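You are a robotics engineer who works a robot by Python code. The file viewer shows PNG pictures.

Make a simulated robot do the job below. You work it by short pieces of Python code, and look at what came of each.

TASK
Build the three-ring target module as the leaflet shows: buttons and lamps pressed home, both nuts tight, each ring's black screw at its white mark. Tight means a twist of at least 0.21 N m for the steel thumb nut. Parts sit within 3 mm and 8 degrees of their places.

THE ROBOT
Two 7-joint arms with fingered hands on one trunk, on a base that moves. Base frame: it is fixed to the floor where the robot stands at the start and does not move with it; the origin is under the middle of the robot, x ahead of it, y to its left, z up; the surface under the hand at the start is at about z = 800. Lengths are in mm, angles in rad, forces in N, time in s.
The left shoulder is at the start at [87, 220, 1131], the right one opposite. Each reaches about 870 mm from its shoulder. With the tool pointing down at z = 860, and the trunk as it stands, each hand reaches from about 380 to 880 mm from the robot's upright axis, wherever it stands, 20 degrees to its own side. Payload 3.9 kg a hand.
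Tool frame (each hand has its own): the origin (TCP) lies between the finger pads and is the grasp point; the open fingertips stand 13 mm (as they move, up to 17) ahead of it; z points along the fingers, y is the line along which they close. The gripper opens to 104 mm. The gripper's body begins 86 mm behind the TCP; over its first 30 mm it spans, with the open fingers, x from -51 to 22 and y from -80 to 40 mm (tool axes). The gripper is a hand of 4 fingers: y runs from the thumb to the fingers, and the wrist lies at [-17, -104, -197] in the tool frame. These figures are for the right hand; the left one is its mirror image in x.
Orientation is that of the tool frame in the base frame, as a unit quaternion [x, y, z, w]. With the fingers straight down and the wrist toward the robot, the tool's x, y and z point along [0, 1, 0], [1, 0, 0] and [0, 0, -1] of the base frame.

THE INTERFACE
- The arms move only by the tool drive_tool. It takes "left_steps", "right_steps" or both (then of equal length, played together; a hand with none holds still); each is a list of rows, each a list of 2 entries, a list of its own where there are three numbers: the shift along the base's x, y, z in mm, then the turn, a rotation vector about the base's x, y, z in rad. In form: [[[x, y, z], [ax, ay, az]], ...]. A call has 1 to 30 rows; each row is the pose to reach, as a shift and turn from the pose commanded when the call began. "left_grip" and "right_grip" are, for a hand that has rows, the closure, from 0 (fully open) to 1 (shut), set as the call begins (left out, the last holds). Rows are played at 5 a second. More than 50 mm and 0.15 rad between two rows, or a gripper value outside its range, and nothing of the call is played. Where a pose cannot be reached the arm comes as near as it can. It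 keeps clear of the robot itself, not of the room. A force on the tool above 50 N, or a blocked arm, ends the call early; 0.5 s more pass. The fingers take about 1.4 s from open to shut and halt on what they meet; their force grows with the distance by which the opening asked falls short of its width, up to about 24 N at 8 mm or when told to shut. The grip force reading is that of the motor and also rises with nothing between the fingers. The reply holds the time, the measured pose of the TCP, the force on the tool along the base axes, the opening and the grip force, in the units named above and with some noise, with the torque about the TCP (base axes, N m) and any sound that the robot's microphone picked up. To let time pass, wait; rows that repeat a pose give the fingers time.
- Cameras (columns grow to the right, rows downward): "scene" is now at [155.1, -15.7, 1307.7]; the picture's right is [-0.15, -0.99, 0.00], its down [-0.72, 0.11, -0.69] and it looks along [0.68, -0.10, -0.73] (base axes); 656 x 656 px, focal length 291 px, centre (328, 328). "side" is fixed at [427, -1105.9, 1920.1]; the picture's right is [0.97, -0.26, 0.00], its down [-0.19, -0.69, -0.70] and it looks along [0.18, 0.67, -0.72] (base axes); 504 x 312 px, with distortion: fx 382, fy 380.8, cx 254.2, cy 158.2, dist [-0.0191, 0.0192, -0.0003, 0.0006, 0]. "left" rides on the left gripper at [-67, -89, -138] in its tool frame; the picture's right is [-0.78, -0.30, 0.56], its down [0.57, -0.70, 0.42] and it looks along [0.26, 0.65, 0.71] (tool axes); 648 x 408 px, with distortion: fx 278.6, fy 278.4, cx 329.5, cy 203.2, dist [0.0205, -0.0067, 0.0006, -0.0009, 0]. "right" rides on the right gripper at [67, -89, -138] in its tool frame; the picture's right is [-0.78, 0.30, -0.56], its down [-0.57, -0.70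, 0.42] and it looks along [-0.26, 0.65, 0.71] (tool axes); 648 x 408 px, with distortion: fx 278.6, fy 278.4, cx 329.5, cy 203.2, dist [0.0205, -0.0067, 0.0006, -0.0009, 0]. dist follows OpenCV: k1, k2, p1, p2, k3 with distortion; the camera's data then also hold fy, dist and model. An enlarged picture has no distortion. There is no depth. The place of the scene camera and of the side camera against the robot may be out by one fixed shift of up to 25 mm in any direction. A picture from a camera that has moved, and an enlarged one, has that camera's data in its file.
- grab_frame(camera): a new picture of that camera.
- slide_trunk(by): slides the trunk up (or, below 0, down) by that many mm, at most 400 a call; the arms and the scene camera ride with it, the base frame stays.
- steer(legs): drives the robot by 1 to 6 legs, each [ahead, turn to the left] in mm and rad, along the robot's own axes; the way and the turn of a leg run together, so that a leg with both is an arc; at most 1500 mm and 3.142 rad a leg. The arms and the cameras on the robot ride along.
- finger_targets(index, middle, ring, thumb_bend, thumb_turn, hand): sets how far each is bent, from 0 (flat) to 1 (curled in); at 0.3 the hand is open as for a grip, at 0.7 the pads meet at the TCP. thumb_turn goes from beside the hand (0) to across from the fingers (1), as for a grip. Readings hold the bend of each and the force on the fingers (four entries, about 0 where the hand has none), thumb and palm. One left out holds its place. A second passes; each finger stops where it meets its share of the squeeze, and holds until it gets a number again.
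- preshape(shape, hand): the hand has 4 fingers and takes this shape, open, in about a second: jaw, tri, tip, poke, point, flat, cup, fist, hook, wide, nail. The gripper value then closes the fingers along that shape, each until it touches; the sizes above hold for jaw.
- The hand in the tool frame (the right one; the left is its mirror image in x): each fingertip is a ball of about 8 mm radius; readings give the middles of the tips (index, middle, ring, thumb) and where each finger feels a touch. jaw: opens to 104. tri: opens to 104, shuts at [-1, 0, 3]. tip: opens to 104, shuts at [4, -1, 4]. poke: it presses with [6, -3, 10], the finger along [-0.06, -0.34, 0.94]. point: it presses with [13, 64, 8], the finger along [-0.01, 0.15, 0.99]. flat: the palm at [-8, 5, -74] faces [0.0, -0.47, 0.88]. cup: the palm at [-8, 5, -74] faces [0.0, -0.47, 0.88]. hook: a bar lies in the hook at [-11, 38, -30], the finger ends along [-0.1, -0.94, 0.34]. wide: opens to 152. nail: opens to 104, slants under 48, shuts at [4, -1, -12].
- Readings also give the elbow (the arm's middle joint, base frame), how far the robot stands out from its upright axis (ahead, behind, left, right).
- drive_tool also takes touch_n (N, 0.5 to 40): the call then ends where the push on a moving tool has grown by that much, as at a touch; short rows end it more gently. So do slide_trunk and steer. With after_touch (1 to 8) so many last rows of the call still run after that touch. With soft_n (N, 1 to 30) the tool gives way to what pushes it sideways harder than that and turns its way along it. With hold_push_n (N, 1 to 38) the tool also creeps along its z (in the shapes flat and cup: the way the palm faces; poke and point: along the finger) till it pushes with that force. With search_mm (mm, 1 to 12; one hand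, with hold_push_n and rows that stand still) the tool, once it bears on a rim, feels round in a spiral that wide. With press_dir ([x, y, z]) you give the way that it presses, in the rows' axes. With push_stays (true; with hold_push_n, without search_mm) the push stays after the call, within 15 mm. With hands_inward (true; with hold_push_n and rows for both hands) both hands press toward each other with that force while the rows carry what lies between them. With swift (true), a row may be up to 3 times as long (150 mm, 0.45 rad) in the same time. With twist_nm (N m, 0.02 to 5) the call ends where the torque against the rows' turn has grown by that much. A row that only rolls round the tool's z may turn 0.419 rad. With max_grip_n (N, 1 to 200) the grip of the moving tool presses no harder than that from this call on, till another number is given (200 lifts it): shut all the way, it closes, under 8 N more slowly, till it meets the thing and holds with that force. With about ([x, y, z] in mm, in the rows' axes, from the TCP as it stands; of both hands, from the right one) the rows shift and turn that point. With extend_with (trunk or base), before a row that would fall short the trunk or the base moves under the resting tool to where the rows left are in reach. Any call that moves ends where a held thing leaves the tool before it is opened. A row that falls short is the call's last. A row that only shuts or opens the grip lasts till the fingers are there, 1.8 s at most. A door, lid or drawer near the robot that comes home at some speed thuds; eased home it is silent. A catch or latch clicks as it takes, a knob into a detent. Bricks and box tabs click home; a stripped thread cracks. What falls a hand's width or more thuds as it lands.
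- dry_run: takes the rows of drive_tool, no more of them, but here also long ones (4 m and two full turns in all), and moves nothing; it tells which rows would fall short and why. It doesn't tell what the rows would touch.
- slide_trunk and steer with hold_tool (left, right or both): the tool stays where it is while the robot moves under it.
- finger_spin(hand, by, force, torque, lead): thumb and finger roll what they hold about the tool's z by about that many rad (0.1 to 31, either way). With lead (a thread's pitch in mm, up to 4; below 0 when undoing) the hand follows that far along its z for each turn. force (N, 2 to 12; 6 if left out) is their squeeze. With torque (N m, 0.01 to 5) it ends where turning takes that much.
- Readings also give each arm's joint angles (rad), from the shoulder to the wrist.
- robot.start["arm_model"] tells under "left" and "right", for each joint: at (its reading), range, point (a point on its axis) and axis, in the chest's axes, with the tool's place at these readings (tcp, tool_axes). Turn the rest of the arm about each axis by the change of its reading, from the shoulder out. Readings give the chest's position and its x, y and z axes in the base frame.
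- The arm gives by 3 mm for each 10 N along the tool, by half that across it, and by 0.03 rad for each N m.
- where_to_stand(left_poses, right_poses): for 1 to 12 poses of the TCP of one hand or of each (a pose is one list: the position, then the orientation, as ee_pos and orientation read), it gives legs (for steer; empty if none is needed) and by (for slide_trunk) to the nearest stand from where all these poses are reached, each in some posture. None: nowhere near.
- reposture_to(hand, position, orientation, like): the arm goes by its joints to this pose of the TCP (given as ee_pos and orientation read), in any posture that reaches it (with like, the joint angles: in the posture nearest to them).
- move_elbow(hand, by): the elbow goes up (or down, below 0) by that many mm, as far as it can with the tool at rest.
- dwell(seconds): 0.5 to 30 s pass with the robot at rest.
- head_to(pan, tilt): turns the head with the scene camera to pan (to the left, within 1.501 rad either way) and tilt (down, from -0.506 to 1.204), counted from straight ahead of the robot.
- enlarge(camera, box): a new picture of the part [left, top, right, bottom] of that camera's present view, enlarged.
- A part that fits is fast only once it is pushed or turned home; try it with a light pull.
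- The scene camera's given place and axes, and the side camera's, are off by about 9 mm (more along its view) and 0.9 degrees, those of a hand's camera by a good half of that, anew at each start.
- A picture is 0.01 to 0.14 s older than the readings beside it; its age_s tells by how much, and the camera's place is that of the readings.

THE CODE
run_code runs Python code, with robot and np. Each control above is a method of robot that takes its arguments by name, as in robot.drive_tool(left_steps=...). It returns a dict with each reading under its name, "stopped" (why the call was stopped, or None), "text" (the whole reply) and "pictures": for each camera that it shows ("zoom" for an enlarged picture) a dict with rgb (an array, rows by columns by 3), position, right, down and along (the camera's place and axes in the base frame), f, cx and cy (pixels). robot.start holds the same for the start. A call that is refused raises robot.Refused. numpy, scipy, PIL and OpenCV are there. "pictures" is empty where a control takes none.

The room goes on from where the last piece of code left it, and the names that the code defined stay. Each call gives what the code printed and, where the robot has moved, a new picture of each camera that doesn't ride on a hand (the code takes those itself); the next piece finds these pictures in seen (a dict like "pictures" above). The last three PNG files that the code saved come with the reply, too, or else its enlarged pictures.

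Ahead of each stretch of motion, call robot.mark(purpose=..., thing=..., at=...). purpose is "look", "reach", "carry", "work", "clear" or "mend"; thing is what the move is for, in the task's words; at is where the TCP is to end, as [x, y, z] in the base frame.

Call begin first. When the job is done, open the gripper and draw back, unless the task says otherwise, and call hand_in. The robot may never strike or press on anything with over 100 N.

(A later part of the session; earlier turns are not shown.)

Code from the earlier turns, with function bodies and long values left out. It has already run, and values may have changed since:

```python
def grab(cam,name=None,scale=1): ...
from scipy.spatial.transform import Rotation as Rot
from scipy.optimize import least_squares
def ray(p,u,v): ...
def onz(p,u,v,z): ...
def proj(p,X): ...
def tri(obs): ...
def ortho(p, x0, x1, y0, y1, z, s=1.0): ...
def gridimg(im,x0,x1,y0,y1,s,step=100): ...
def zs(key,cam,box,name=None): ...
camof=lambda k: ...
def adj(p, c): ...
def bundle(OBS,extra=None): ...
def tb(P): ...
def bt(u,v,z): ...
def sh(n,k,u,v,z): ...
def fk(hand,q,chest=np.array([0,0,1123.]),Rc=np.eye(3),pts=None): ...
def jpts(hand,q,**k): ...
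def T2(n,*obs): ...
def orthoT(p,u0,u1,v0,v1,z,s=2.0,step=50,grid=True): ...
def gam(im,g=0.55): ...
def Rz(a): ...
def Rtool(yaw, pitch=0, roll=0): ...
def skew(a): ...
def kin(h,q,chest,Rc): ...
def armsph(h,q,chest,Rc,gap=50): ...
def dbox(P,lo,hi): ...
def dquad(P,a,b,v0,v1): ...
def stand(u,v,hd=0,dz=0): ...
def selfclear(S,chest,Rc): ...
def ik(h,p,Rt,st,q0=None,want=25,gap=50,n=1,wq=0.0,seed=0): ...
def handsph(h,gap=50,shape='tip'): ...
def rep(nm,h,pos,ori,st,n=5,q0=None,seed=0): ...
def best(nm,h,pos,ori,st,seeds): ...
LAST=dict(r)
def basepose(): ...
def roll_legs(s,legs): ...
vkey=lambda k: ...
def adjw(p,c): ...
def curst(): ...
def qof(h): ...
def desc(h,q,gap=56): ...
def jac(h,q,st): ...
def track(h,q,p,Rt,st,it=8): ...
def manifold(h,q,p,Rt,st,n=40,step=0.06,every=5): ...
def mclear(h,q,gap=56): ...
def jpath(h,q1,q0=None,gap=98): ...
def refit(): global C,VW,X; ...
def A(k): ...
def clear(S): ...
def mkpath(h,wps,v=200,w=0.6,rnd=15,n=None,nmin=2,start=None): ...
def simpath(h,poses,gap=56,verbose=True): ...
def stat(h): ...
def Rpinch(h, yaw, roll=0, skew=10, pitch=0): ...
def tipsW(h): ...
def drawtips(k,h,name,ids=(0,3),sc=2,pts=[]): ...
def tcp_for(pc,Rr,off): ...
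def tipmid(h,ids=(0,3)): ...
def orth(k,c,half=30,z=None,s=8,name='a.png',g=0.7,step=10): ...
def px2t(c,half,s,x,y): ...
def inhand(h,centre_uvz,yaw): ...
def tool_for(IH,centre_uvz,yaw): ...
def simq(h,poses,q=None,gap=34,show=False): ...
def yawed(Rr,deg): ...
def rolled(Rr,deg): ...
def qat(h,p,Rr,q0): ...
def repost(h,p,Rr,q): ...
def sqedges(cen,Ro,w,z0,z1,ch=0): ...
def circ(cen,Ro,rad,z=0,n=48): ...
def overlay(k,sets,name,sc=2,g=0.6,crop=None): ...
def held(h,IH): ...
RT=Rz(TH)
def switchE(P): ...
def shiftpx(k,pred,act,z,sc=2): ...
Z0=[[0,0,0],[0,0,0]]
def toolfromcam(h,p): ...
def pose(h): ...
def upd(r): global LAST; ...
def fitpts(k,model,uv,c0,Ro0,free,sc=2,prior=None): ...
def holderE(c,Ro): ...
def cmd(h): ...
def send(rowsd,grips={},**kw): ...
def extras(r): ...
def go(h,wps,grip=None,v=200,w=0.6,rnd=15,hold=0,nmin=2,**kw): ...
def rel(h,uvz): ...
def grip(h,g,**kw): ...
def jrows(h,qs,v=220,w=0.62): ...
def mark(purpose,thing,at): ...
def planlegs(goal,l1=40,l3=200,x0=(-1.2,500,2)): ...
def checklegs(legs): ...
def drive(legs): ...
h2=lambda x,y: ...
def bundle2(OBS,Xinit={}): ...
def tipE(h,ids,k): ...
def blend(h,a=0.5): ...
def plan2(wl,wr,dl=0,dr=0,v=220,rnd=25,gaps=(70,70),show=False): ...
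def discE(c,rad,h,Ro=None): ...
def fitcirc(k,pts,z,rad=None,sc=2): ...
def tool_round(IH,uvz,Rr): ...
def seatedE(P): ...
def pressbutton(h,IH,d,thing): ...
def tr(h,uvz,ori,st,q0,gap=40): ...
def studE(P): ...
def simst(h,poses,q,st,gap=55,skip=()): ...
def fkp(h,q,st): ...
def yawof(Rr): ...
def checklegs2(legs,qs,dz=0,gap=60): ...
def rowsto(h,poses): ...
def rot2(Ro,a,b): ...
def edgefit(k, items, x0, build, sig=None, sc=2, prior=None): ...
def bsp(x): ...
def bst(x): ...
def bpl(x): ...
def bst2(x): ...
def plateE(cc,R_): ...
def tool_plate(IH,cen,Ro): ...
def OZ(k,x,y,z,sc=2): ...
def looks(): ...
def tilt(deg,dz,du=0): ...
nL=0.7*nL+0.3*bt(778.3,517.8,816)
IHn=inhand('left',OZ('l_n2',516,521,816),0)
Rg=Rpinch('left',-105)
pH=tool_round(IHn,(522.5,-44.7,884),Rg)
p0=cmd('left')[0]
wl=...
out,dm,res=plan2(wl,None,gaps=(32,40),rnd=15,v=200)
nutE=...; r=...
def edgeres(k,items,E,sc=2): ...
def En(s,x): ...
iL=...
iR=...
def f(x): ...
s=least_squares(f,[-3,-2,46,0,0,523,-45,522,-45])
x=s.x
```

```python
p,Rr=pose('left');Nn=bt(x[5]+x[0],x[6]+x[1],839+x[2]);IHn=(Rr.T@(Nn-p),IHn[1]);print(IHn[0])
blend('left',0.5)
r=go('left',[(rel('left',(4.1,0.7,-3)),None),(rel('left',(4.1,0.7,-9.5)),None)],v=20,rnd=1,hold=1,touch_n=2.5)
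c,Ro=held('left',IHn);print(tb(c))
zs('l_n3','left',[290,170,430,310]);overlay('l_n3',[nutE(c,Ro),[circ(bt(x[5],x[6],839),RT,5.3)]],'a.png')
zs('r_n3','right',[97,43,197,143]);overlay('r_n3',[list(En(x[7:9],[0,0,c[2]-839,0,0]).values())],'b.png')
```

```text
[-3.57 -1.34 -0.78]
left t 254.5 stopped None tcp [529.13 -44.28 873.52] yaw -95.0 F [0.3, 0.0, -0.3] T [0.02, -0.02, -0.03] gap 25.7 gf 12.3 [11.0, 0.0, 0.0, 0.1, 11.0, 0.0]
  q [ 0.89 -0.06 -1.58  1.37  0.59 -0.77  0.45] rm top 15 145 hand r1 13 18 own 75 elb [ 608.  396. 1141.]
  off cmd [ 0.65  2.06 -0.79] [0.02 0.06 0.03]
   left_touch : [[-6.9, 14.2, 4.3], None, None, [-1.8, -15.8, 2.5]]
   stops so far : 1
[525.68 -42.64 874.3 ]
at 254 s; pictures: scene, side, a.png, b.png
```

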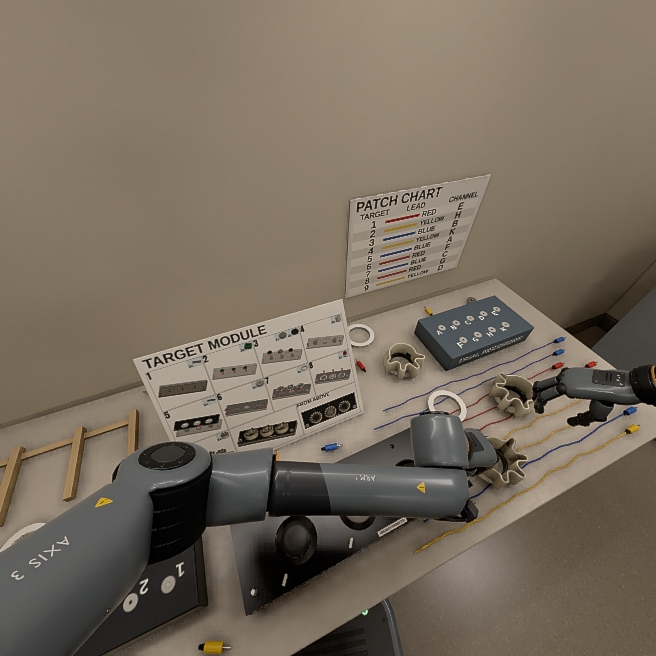

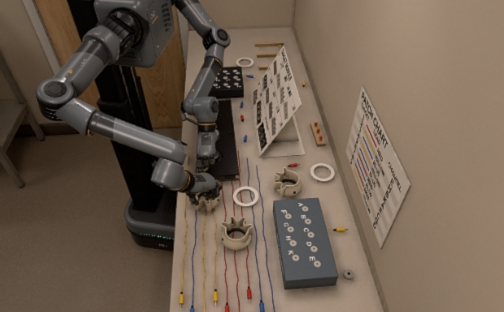

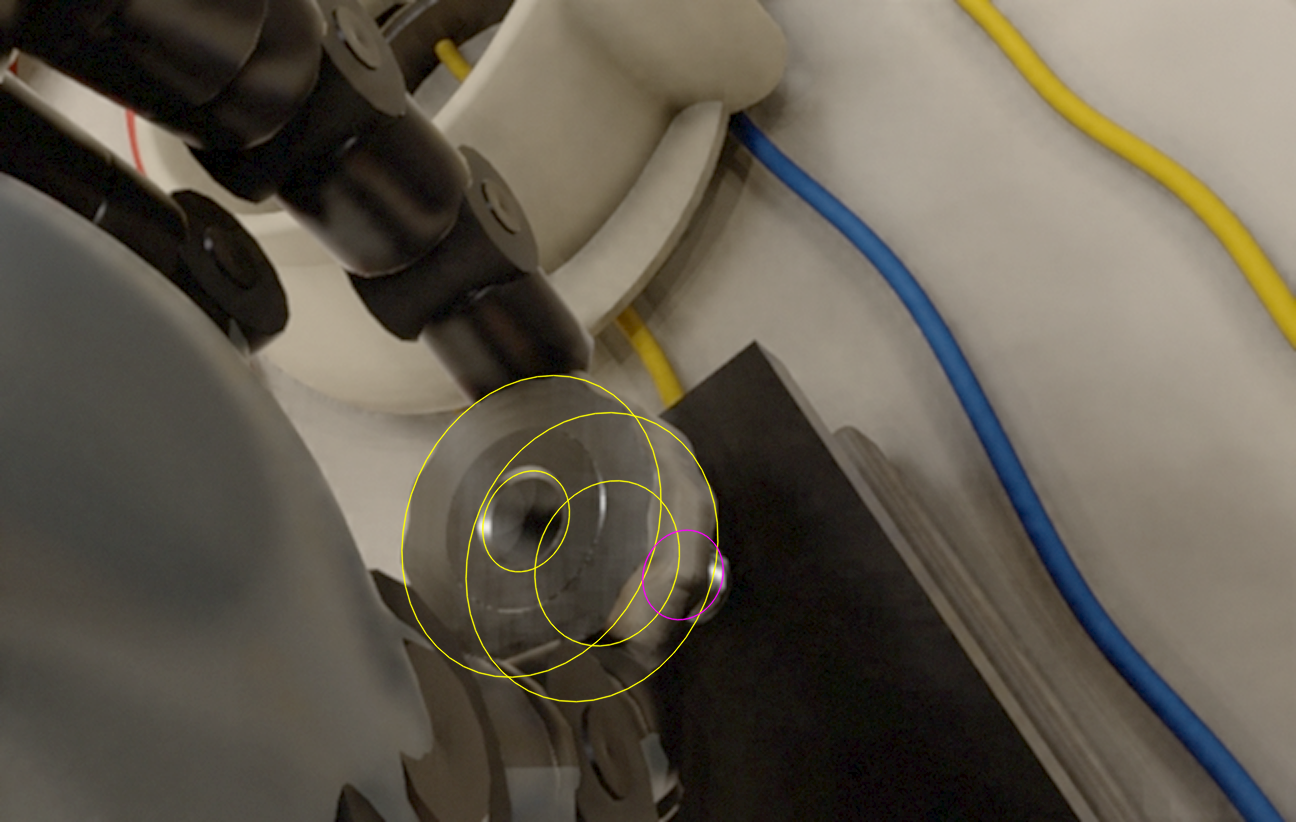

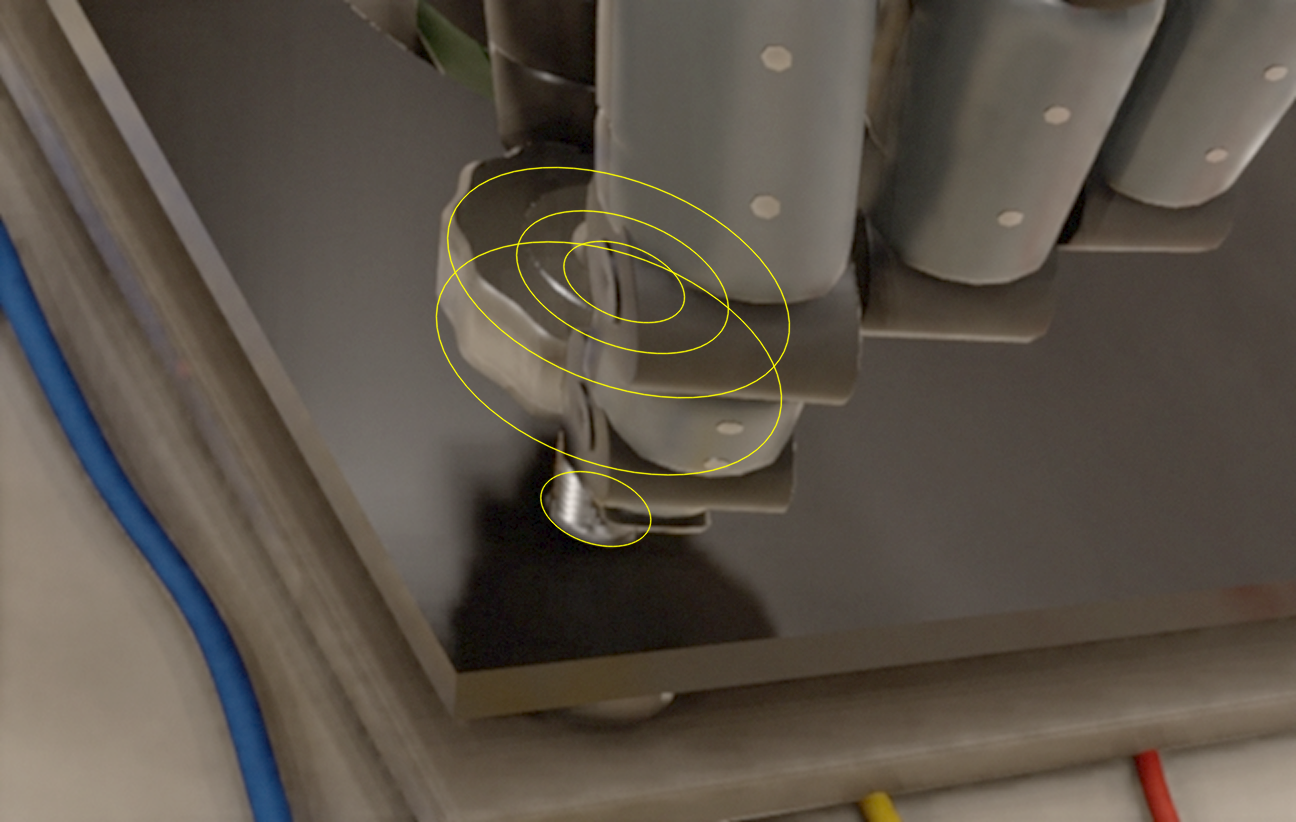

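```python
cor=OZ('r_n3',456,673,839);print(cor,cor[:2]-x[7:9]);co=cor[:2]-x[7:9]
def En2(s,x):
    E=En(s,x);E['cor']=bt(s[0]+co[0],s[1]+co[1],839);return E
iL=[('h',[(477,527),(527,466),(562,505),(512,568)]),('i',[(604,500),(595,560),(560,600),(510,612),(470,600)]),('ph',[(731,575),(715,610)]),('ob',[(716,520),(690,450)]),('cor',[(754,341)])]
iR=[('ph',[(543,500),(651,520),(607,546),(560,530)]),('o',[(470,165),(455,208),(481,283),(535,333)]),('ob',[(439,285),(461,355),(555,418)]),('i',[(540,268),(580,300)])]
def f(x): return np.r_[edgeres('l_n3',iL,En2(x[5:7],x)),edgeres('r_n3',iR,En2(x[7:9],x)),x[3:5]/2]
s=least_squares(f,[0,2,35,0,0,523,-45,522,-45]);print(s.x,np.sqrt(np.mean(s.fun**2)));x=s.x
```

```text
[499.72 -63.83 839.  ] [-22.11 -19.67]
[  1.38   2.86  36.19   0.51  -0.02 524.02 -45.07 521.78 -44.48] 2.951469566942342
at 254 s; pictures: none, as the robot has not moved
```

```python
blend('left',0.5)
r=go('left',[(rel('left',(-1.4,-2.9,-0.7)),None),(rel('left',(-1.4,-2.9,-12)),None)],v=8,rnd=0,touch_n=2.5)
c,Ro=held('left',IHn);print(tb(c))
def nutlook(xr=x[7:9]):
    c,Ro=held('left',IHn)
    zs('l_n3','left',[290,170,430,310]);overlay('l_n3',[nutE(c,Ro)],'a.png')
    zs('r_n3','right',[97,43,197,143]);overlay('r_n3',[list(En(xr,[0,0,c[2]-839,0,0]).values())],'b.png')
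nutlook()
```

```text
left t 256.5 stopped stopped in row 8 (left hand): the force on the tool changed by as much as was asked; the commanded pose now lies on the row's line, as far along as the tool got tcp [527.15 -49.22 868.46] yaw -94.9 F [1.1, 0.1, 0.5] T [0.03, 0.01, 0.02] gap 25.6 gf 11.7 [11.1, 0.0, 0.0, 0.0, 12.0, 0.0]
  q [ 1.   -0.07 -1.67  1.35  0.63 -0.69  0.57] rm top 15 140 hand r1 13 13 own 86 elb [ 621.  384. 1163.]
   left_touch : [[-7.4, 14.2, 3.5], None, None, [-1.9, -15.0, 3.2]]
   stops so far : 1
[523.7  -47.58 869.25]
at 256 s; pictures: scene, side, a.png, b.png
```

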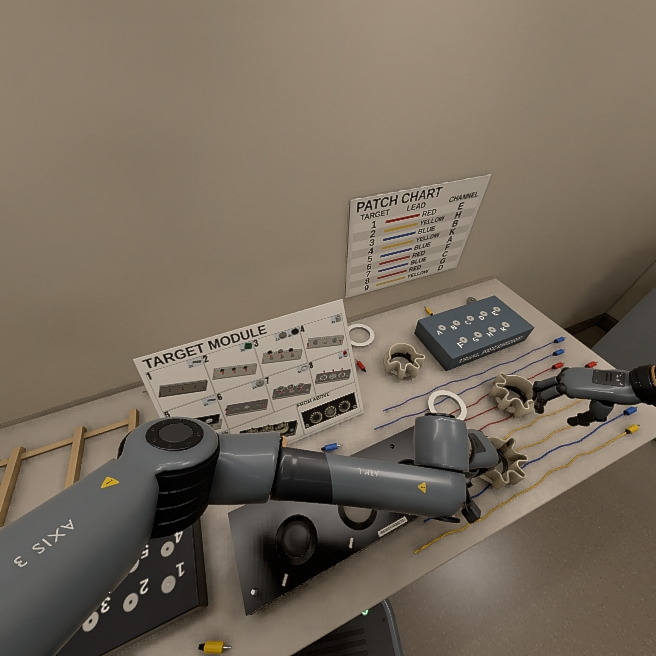

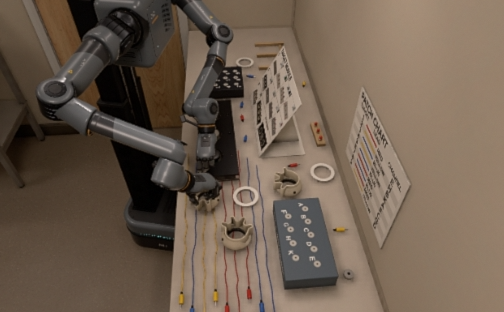

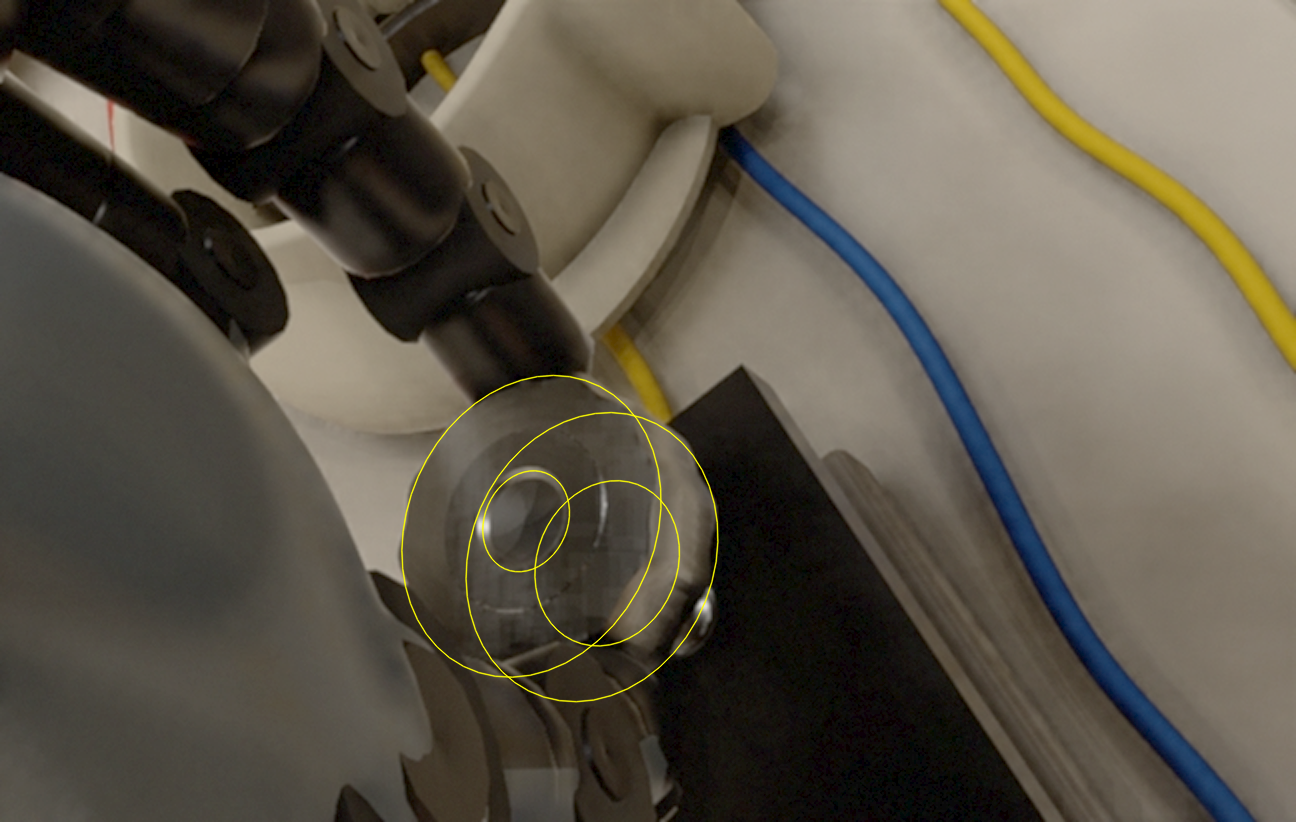

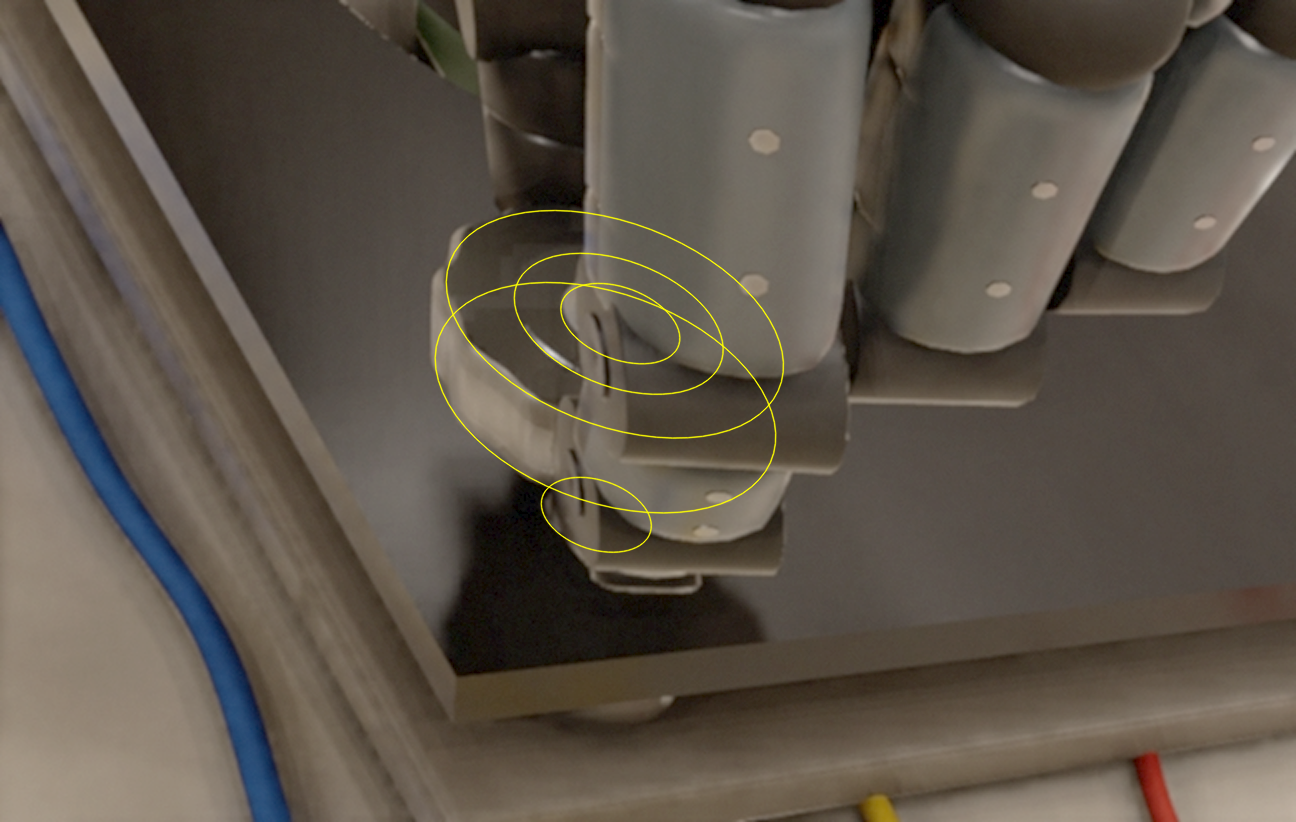

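```python
p0,R0c=cmd('left');cN=p0+R0c@IHn[0]
def turnrows(h,cen,ang,n):
    p0,R0c=cmd(h);ps=[]
    for f_ in np.linspace(0,1,n+1)[1:]:
        f_=f_*f_*(3-2*f_)*0.35+f_*0.65
        Rn=Rz(-ang*f_);ps.append((cen+Rn@(p0-cen),Rn@R0c))
    return rowsto(h,ps),ps
rows,ps=turnrows('left',cN,0.7,7);print(simq('left',ps,gap=32),LAST.get("left joints allow a turn about the tool's z of"))
mark('work','first thumb nut',p0+[0,0,-14])
r=send({'left':[Z0,Z0]+rows},hold_push_n=3,press_dir=[0,0,-1])
print(tb(held('left',IHn)[0]));nutlook()
```

```text
{'q': array([ 1.21, -0.21, -1.61,  1.06,  1.7 , -0.71, -0.78]), 'emax': np.float64(0.0), 'clear': 19, 'own': 90, 'dq': np.float64(0.27)} [0.349, -0.524]
left t 258.7 stopped None tcp [525.12 -50.97 865.44] yaw -135.3 F [0.8, 1.1, 0.3] T [0.02, -0.03, -0.02] gap 25.2 gf 12.2 [10.8, 0.1, 0.0, 0.1, 12.5, 0.0]
  q [ 1.17 -0.21 -1.58  1.06  1.65 -0.73 -0.8 ] rm r1 15 134 hand r1 13 21 own 89 elb [ 613.  335. 1203.]
   left_touch : [[-7.4, 14.3, 3.7], None, None, [-1.5, -16.7, 3.7]]
   stops so far : 1
[523.56 -47.48 866.19]
at 259 s; pictures: scene, side, a.png, b.png
```

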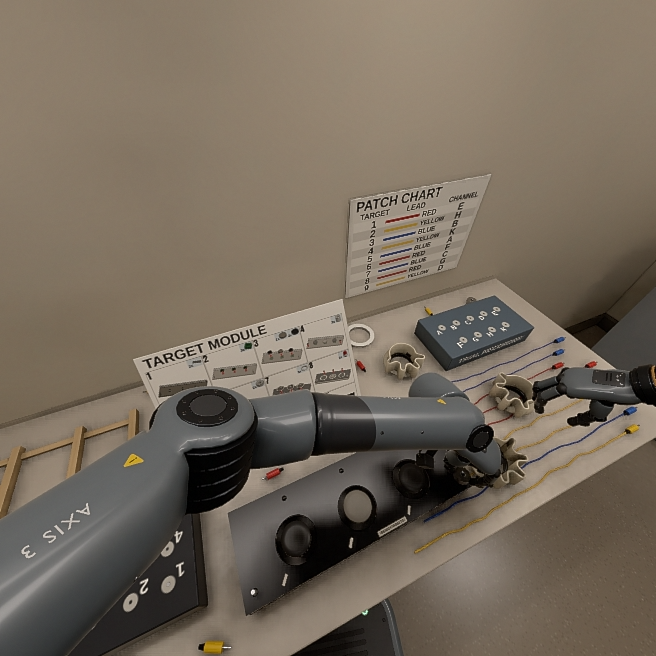

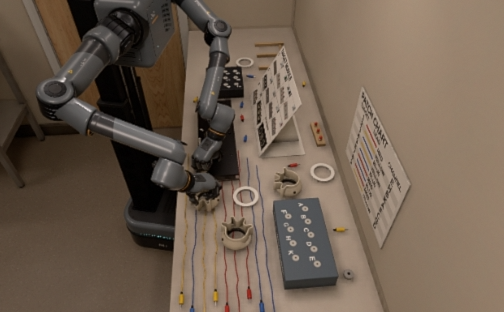

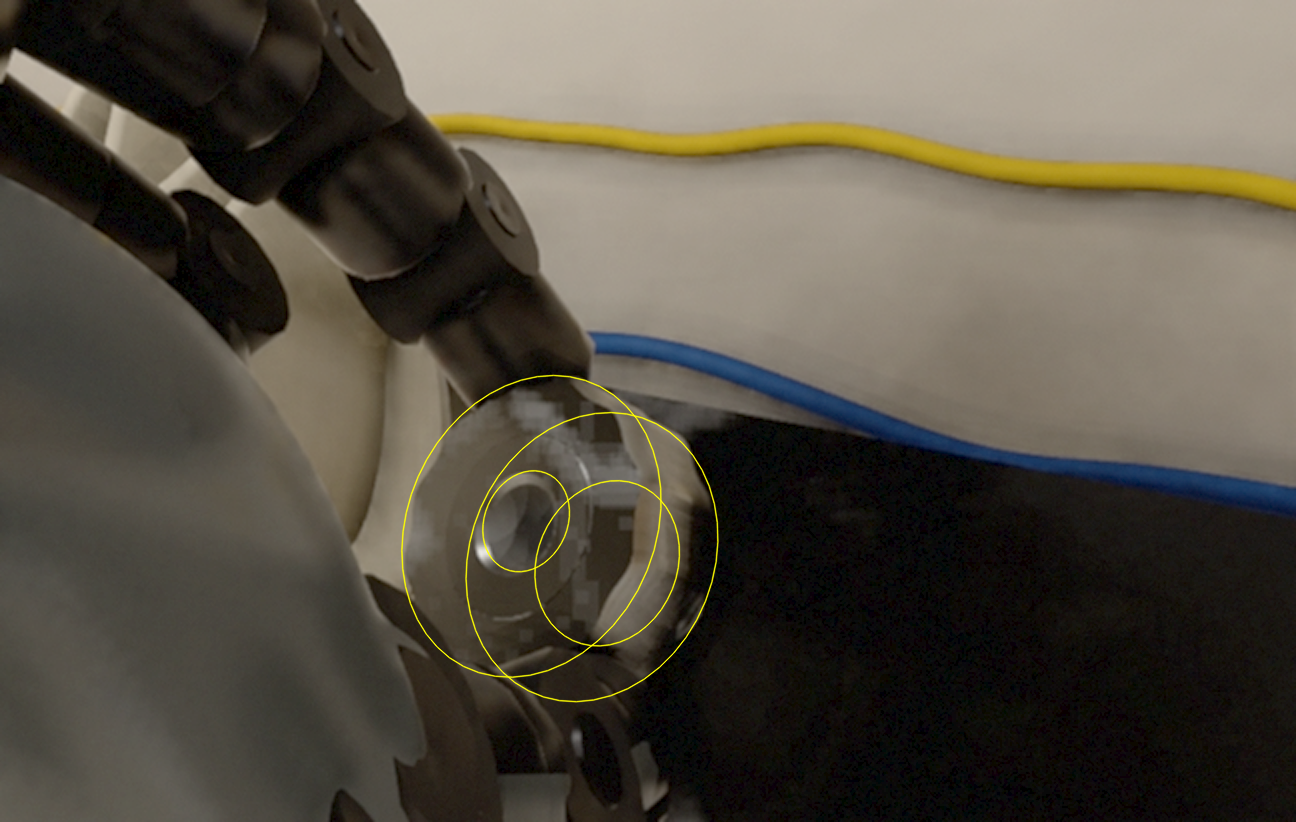

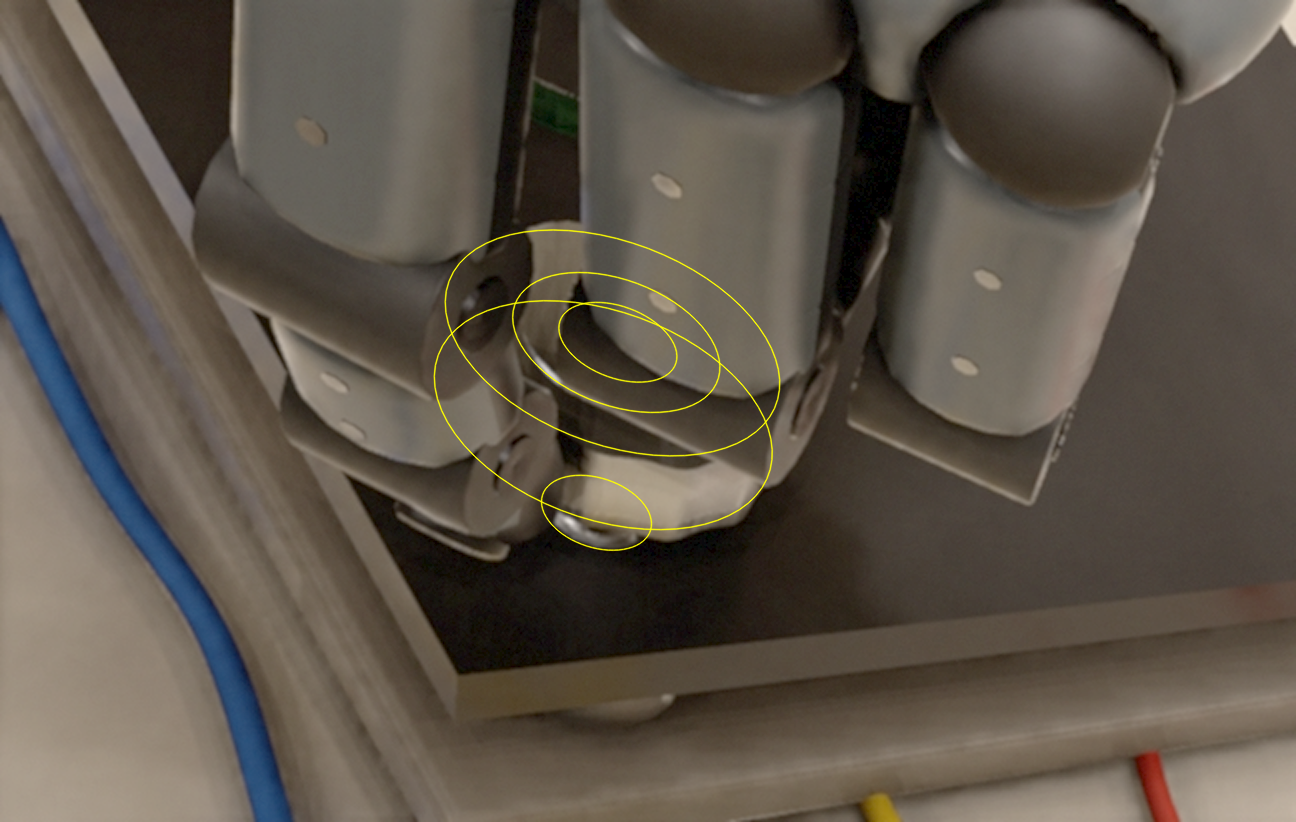

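```python
def En3(s,x):
    E=En2(s,x);E['fe']=np.array([bt(s[0]+co[0],s[1]+co[1],839),bt(s[0]+co[0]-0.3,s[1]+200,839)]);return E
iL=[('h',[(474,545),(522,474),(554,510),(505,577)]),('i',[(590,490),(587,520),(530,615),(495,618)]),('ob',[(700,505),(698,540),(680,450)]),('o',[(625,420),(637,465),(635,540),(600,630),(403,540),(410,590)]),('fe',[(700,404),(850,433)]),('ph',[(700,610),(680,641)])]
iR=[('ph',[(556,528),(600,547),(637,541)]),('cor',[(456,673)]),('o',[(565,222),(530,230),(590,452),(700,467)]),('ob',[(660,541),(745,515),(590,520)]),('i',[(525,345),(555,385)])]
def f(x): return np.r_[edgeres('l_n3',iL,En3(x[5:7],x)),edgeres('r_n3',iR,En3(x[7:9],x)),x[3:5]/6]
s=least_squares(f,[0,-2,27,5,0,523,-45,522,-45]);print(s.x,np.sqrt(np.mean(s.fun**2)));x=s.x
R_=Rot.from_rotvec(bt(*np.radians([x[3],x[4],0]))).as_matrix();print('axis',tb(R_[:,2]),'bottom',x[:3]-16*tb(R_[:,2]),'at stud tip',x[:3]-(x[2]-17)*tb(R_[:,2]))
overlay('l_n3',[list(map(np.atleast_2d,En3(x[5:7],x).values()))],'a.png');overlay('r_n3',[list(map(np.atleast_2d,En3(x[7:9],x).values()))],'b.png')
zs('sc_n3','scene',[428,440,498,510]);overlay('sc_n3',[],'c.png')
```

```text
[  0.25  -1.73  27.77   4.29   1.02 524.17 -46.23 521.71 -44.11] 3.204905926243066
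axis [ 0.02 -0.07  1.  ] bottom [-0.04 -0.53 11.82] at stud tip [ 0.06 -0.92 17.03]
at 259 s; pictures: a.png, b.png, c.png
```

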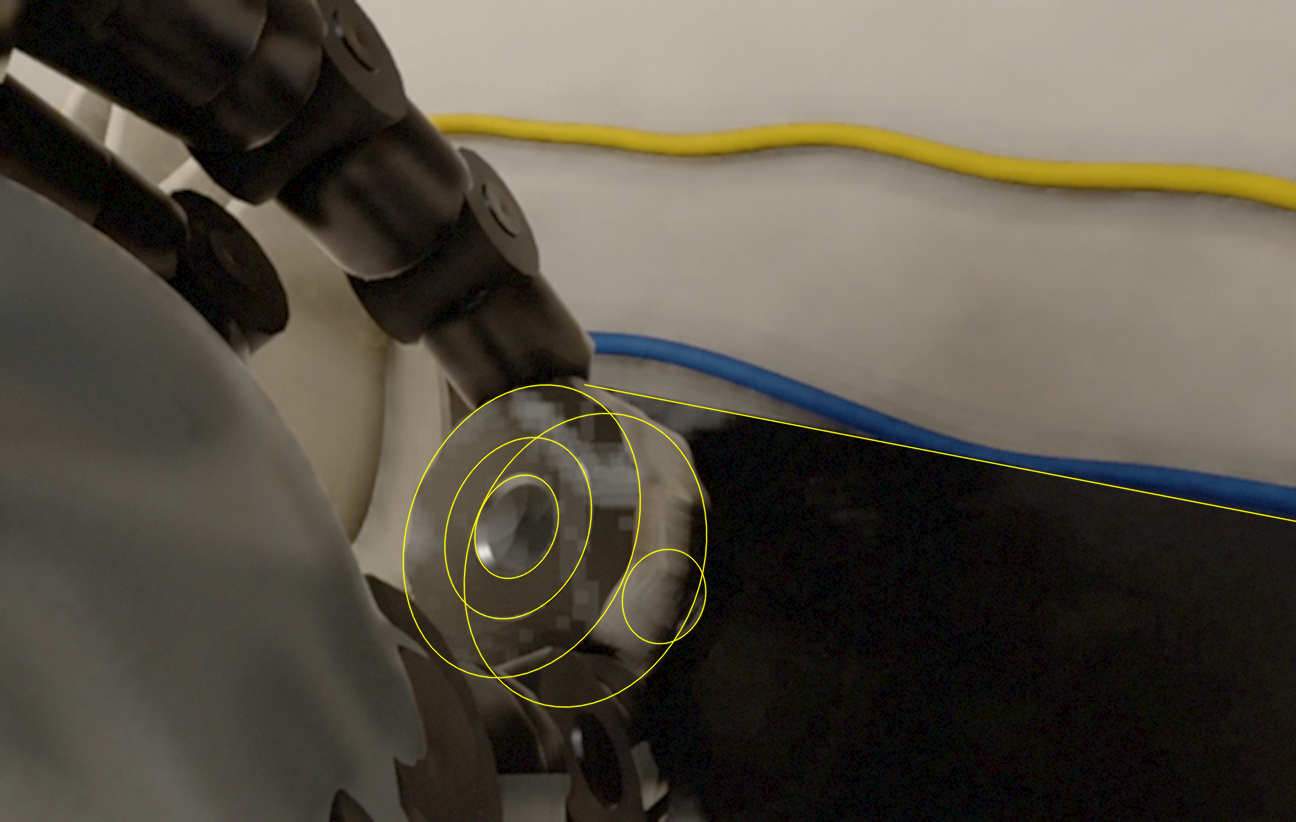

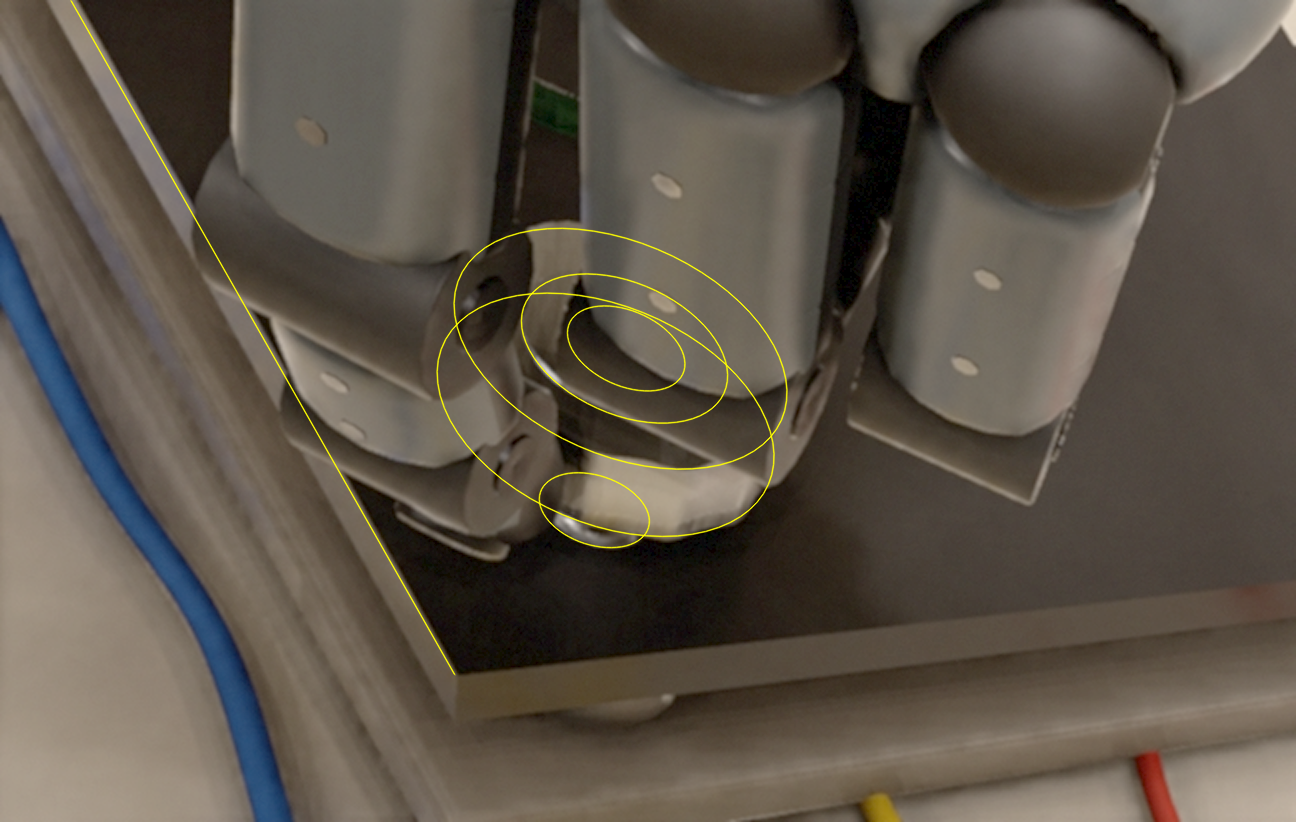

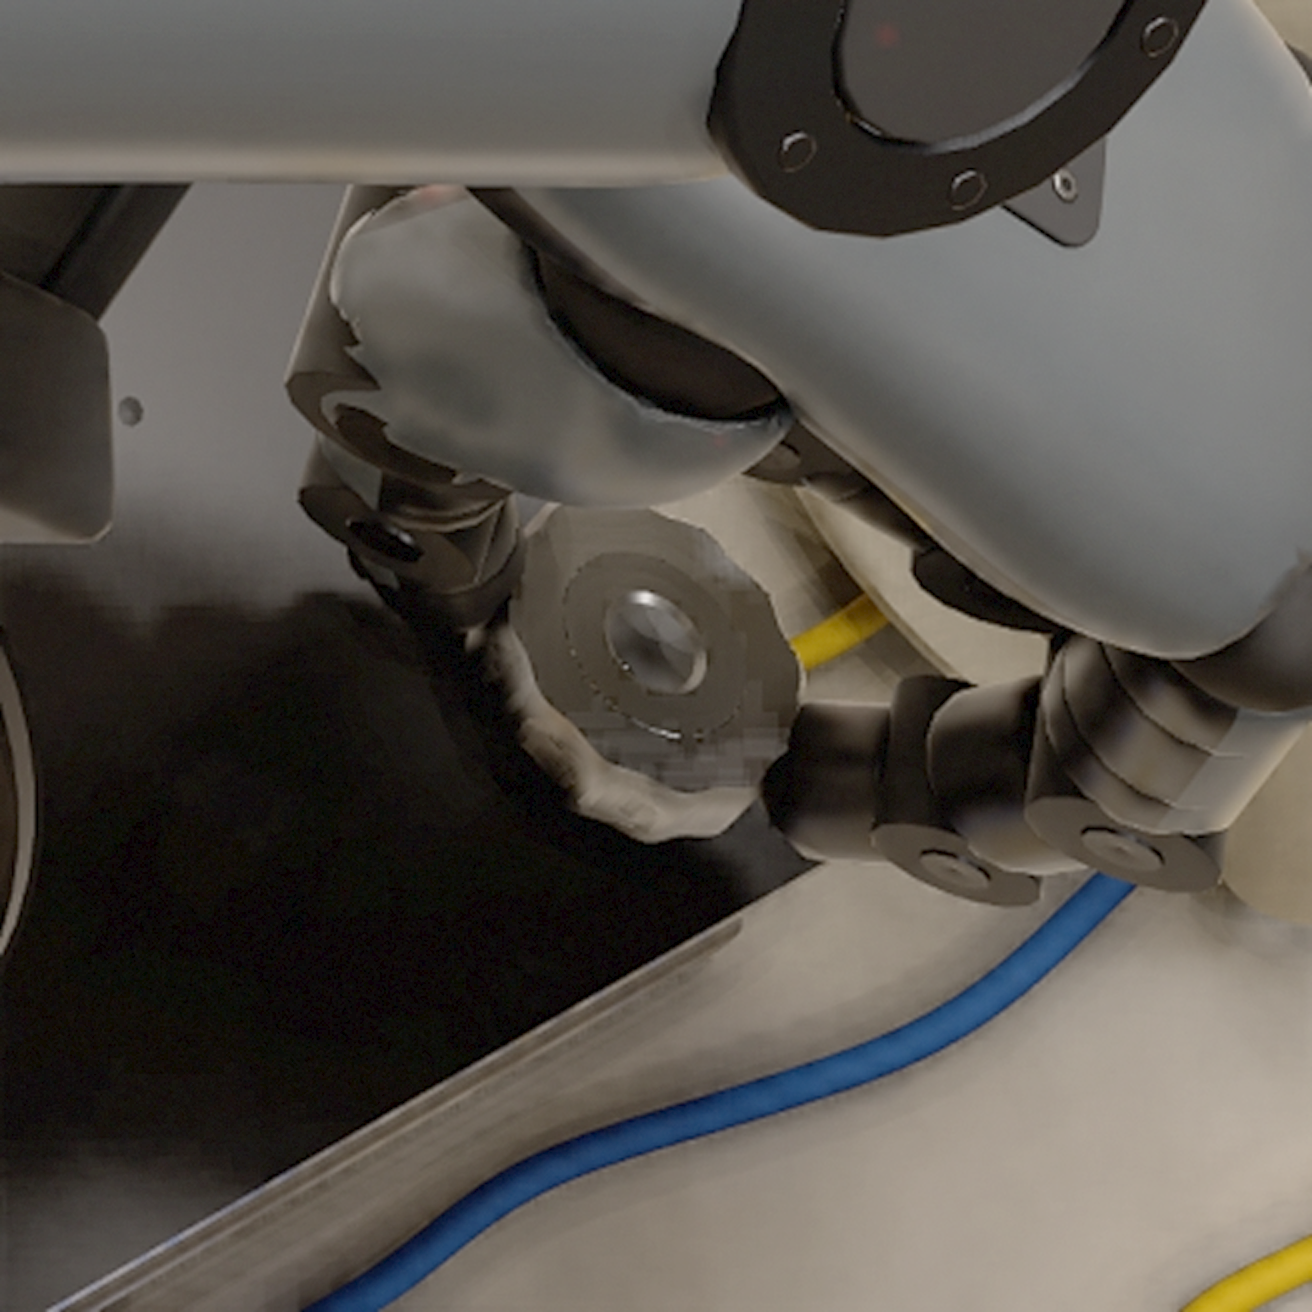

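```python
p0=cmd('left')[0]
r=go('left',[(p0+bt(-0.2,1.6,0),None),(p0+bt(-0.2,1.6,-8),None)],v=8,rnd=0,touch_n=3)
print(tb(held('left',IHn)[0]));nutlook();zs('sc_n3','scene',[428,440,498,510]);overlay('sc_n3',[],'c.png')
```

```text
left t 260.8 stopped stopped in row 8 (left hand): the force on the tool changed by as much as was asked; the commanded pose now lies on the row's line, as far along as the tool got tcp [526.14 -48.26 859.89] yaw -135.1 F [1.1, 0.1, -2.7] T [-0.04, -0.01, 0.03] gap 24.6 gf 12.0 [10.8, 0.0, 0.0, 0.0, 11.6, 0.0]
  q [ 1.16 -0.21 -1.59  1.05  1.64 -0.73 -0.81] rm top 15 130 hand r1 13 22 own 88 elb [ 612.  338. 1200.]
   left_touch : [[-6.8, 13.4, 2.9], None, None, [-0.9, -16.1, 2.9]]
   stops so far : 1
[524.57 -44.78 860.65]
at 261 s; pictures: scene, side, a.png, b.png, c.png
```

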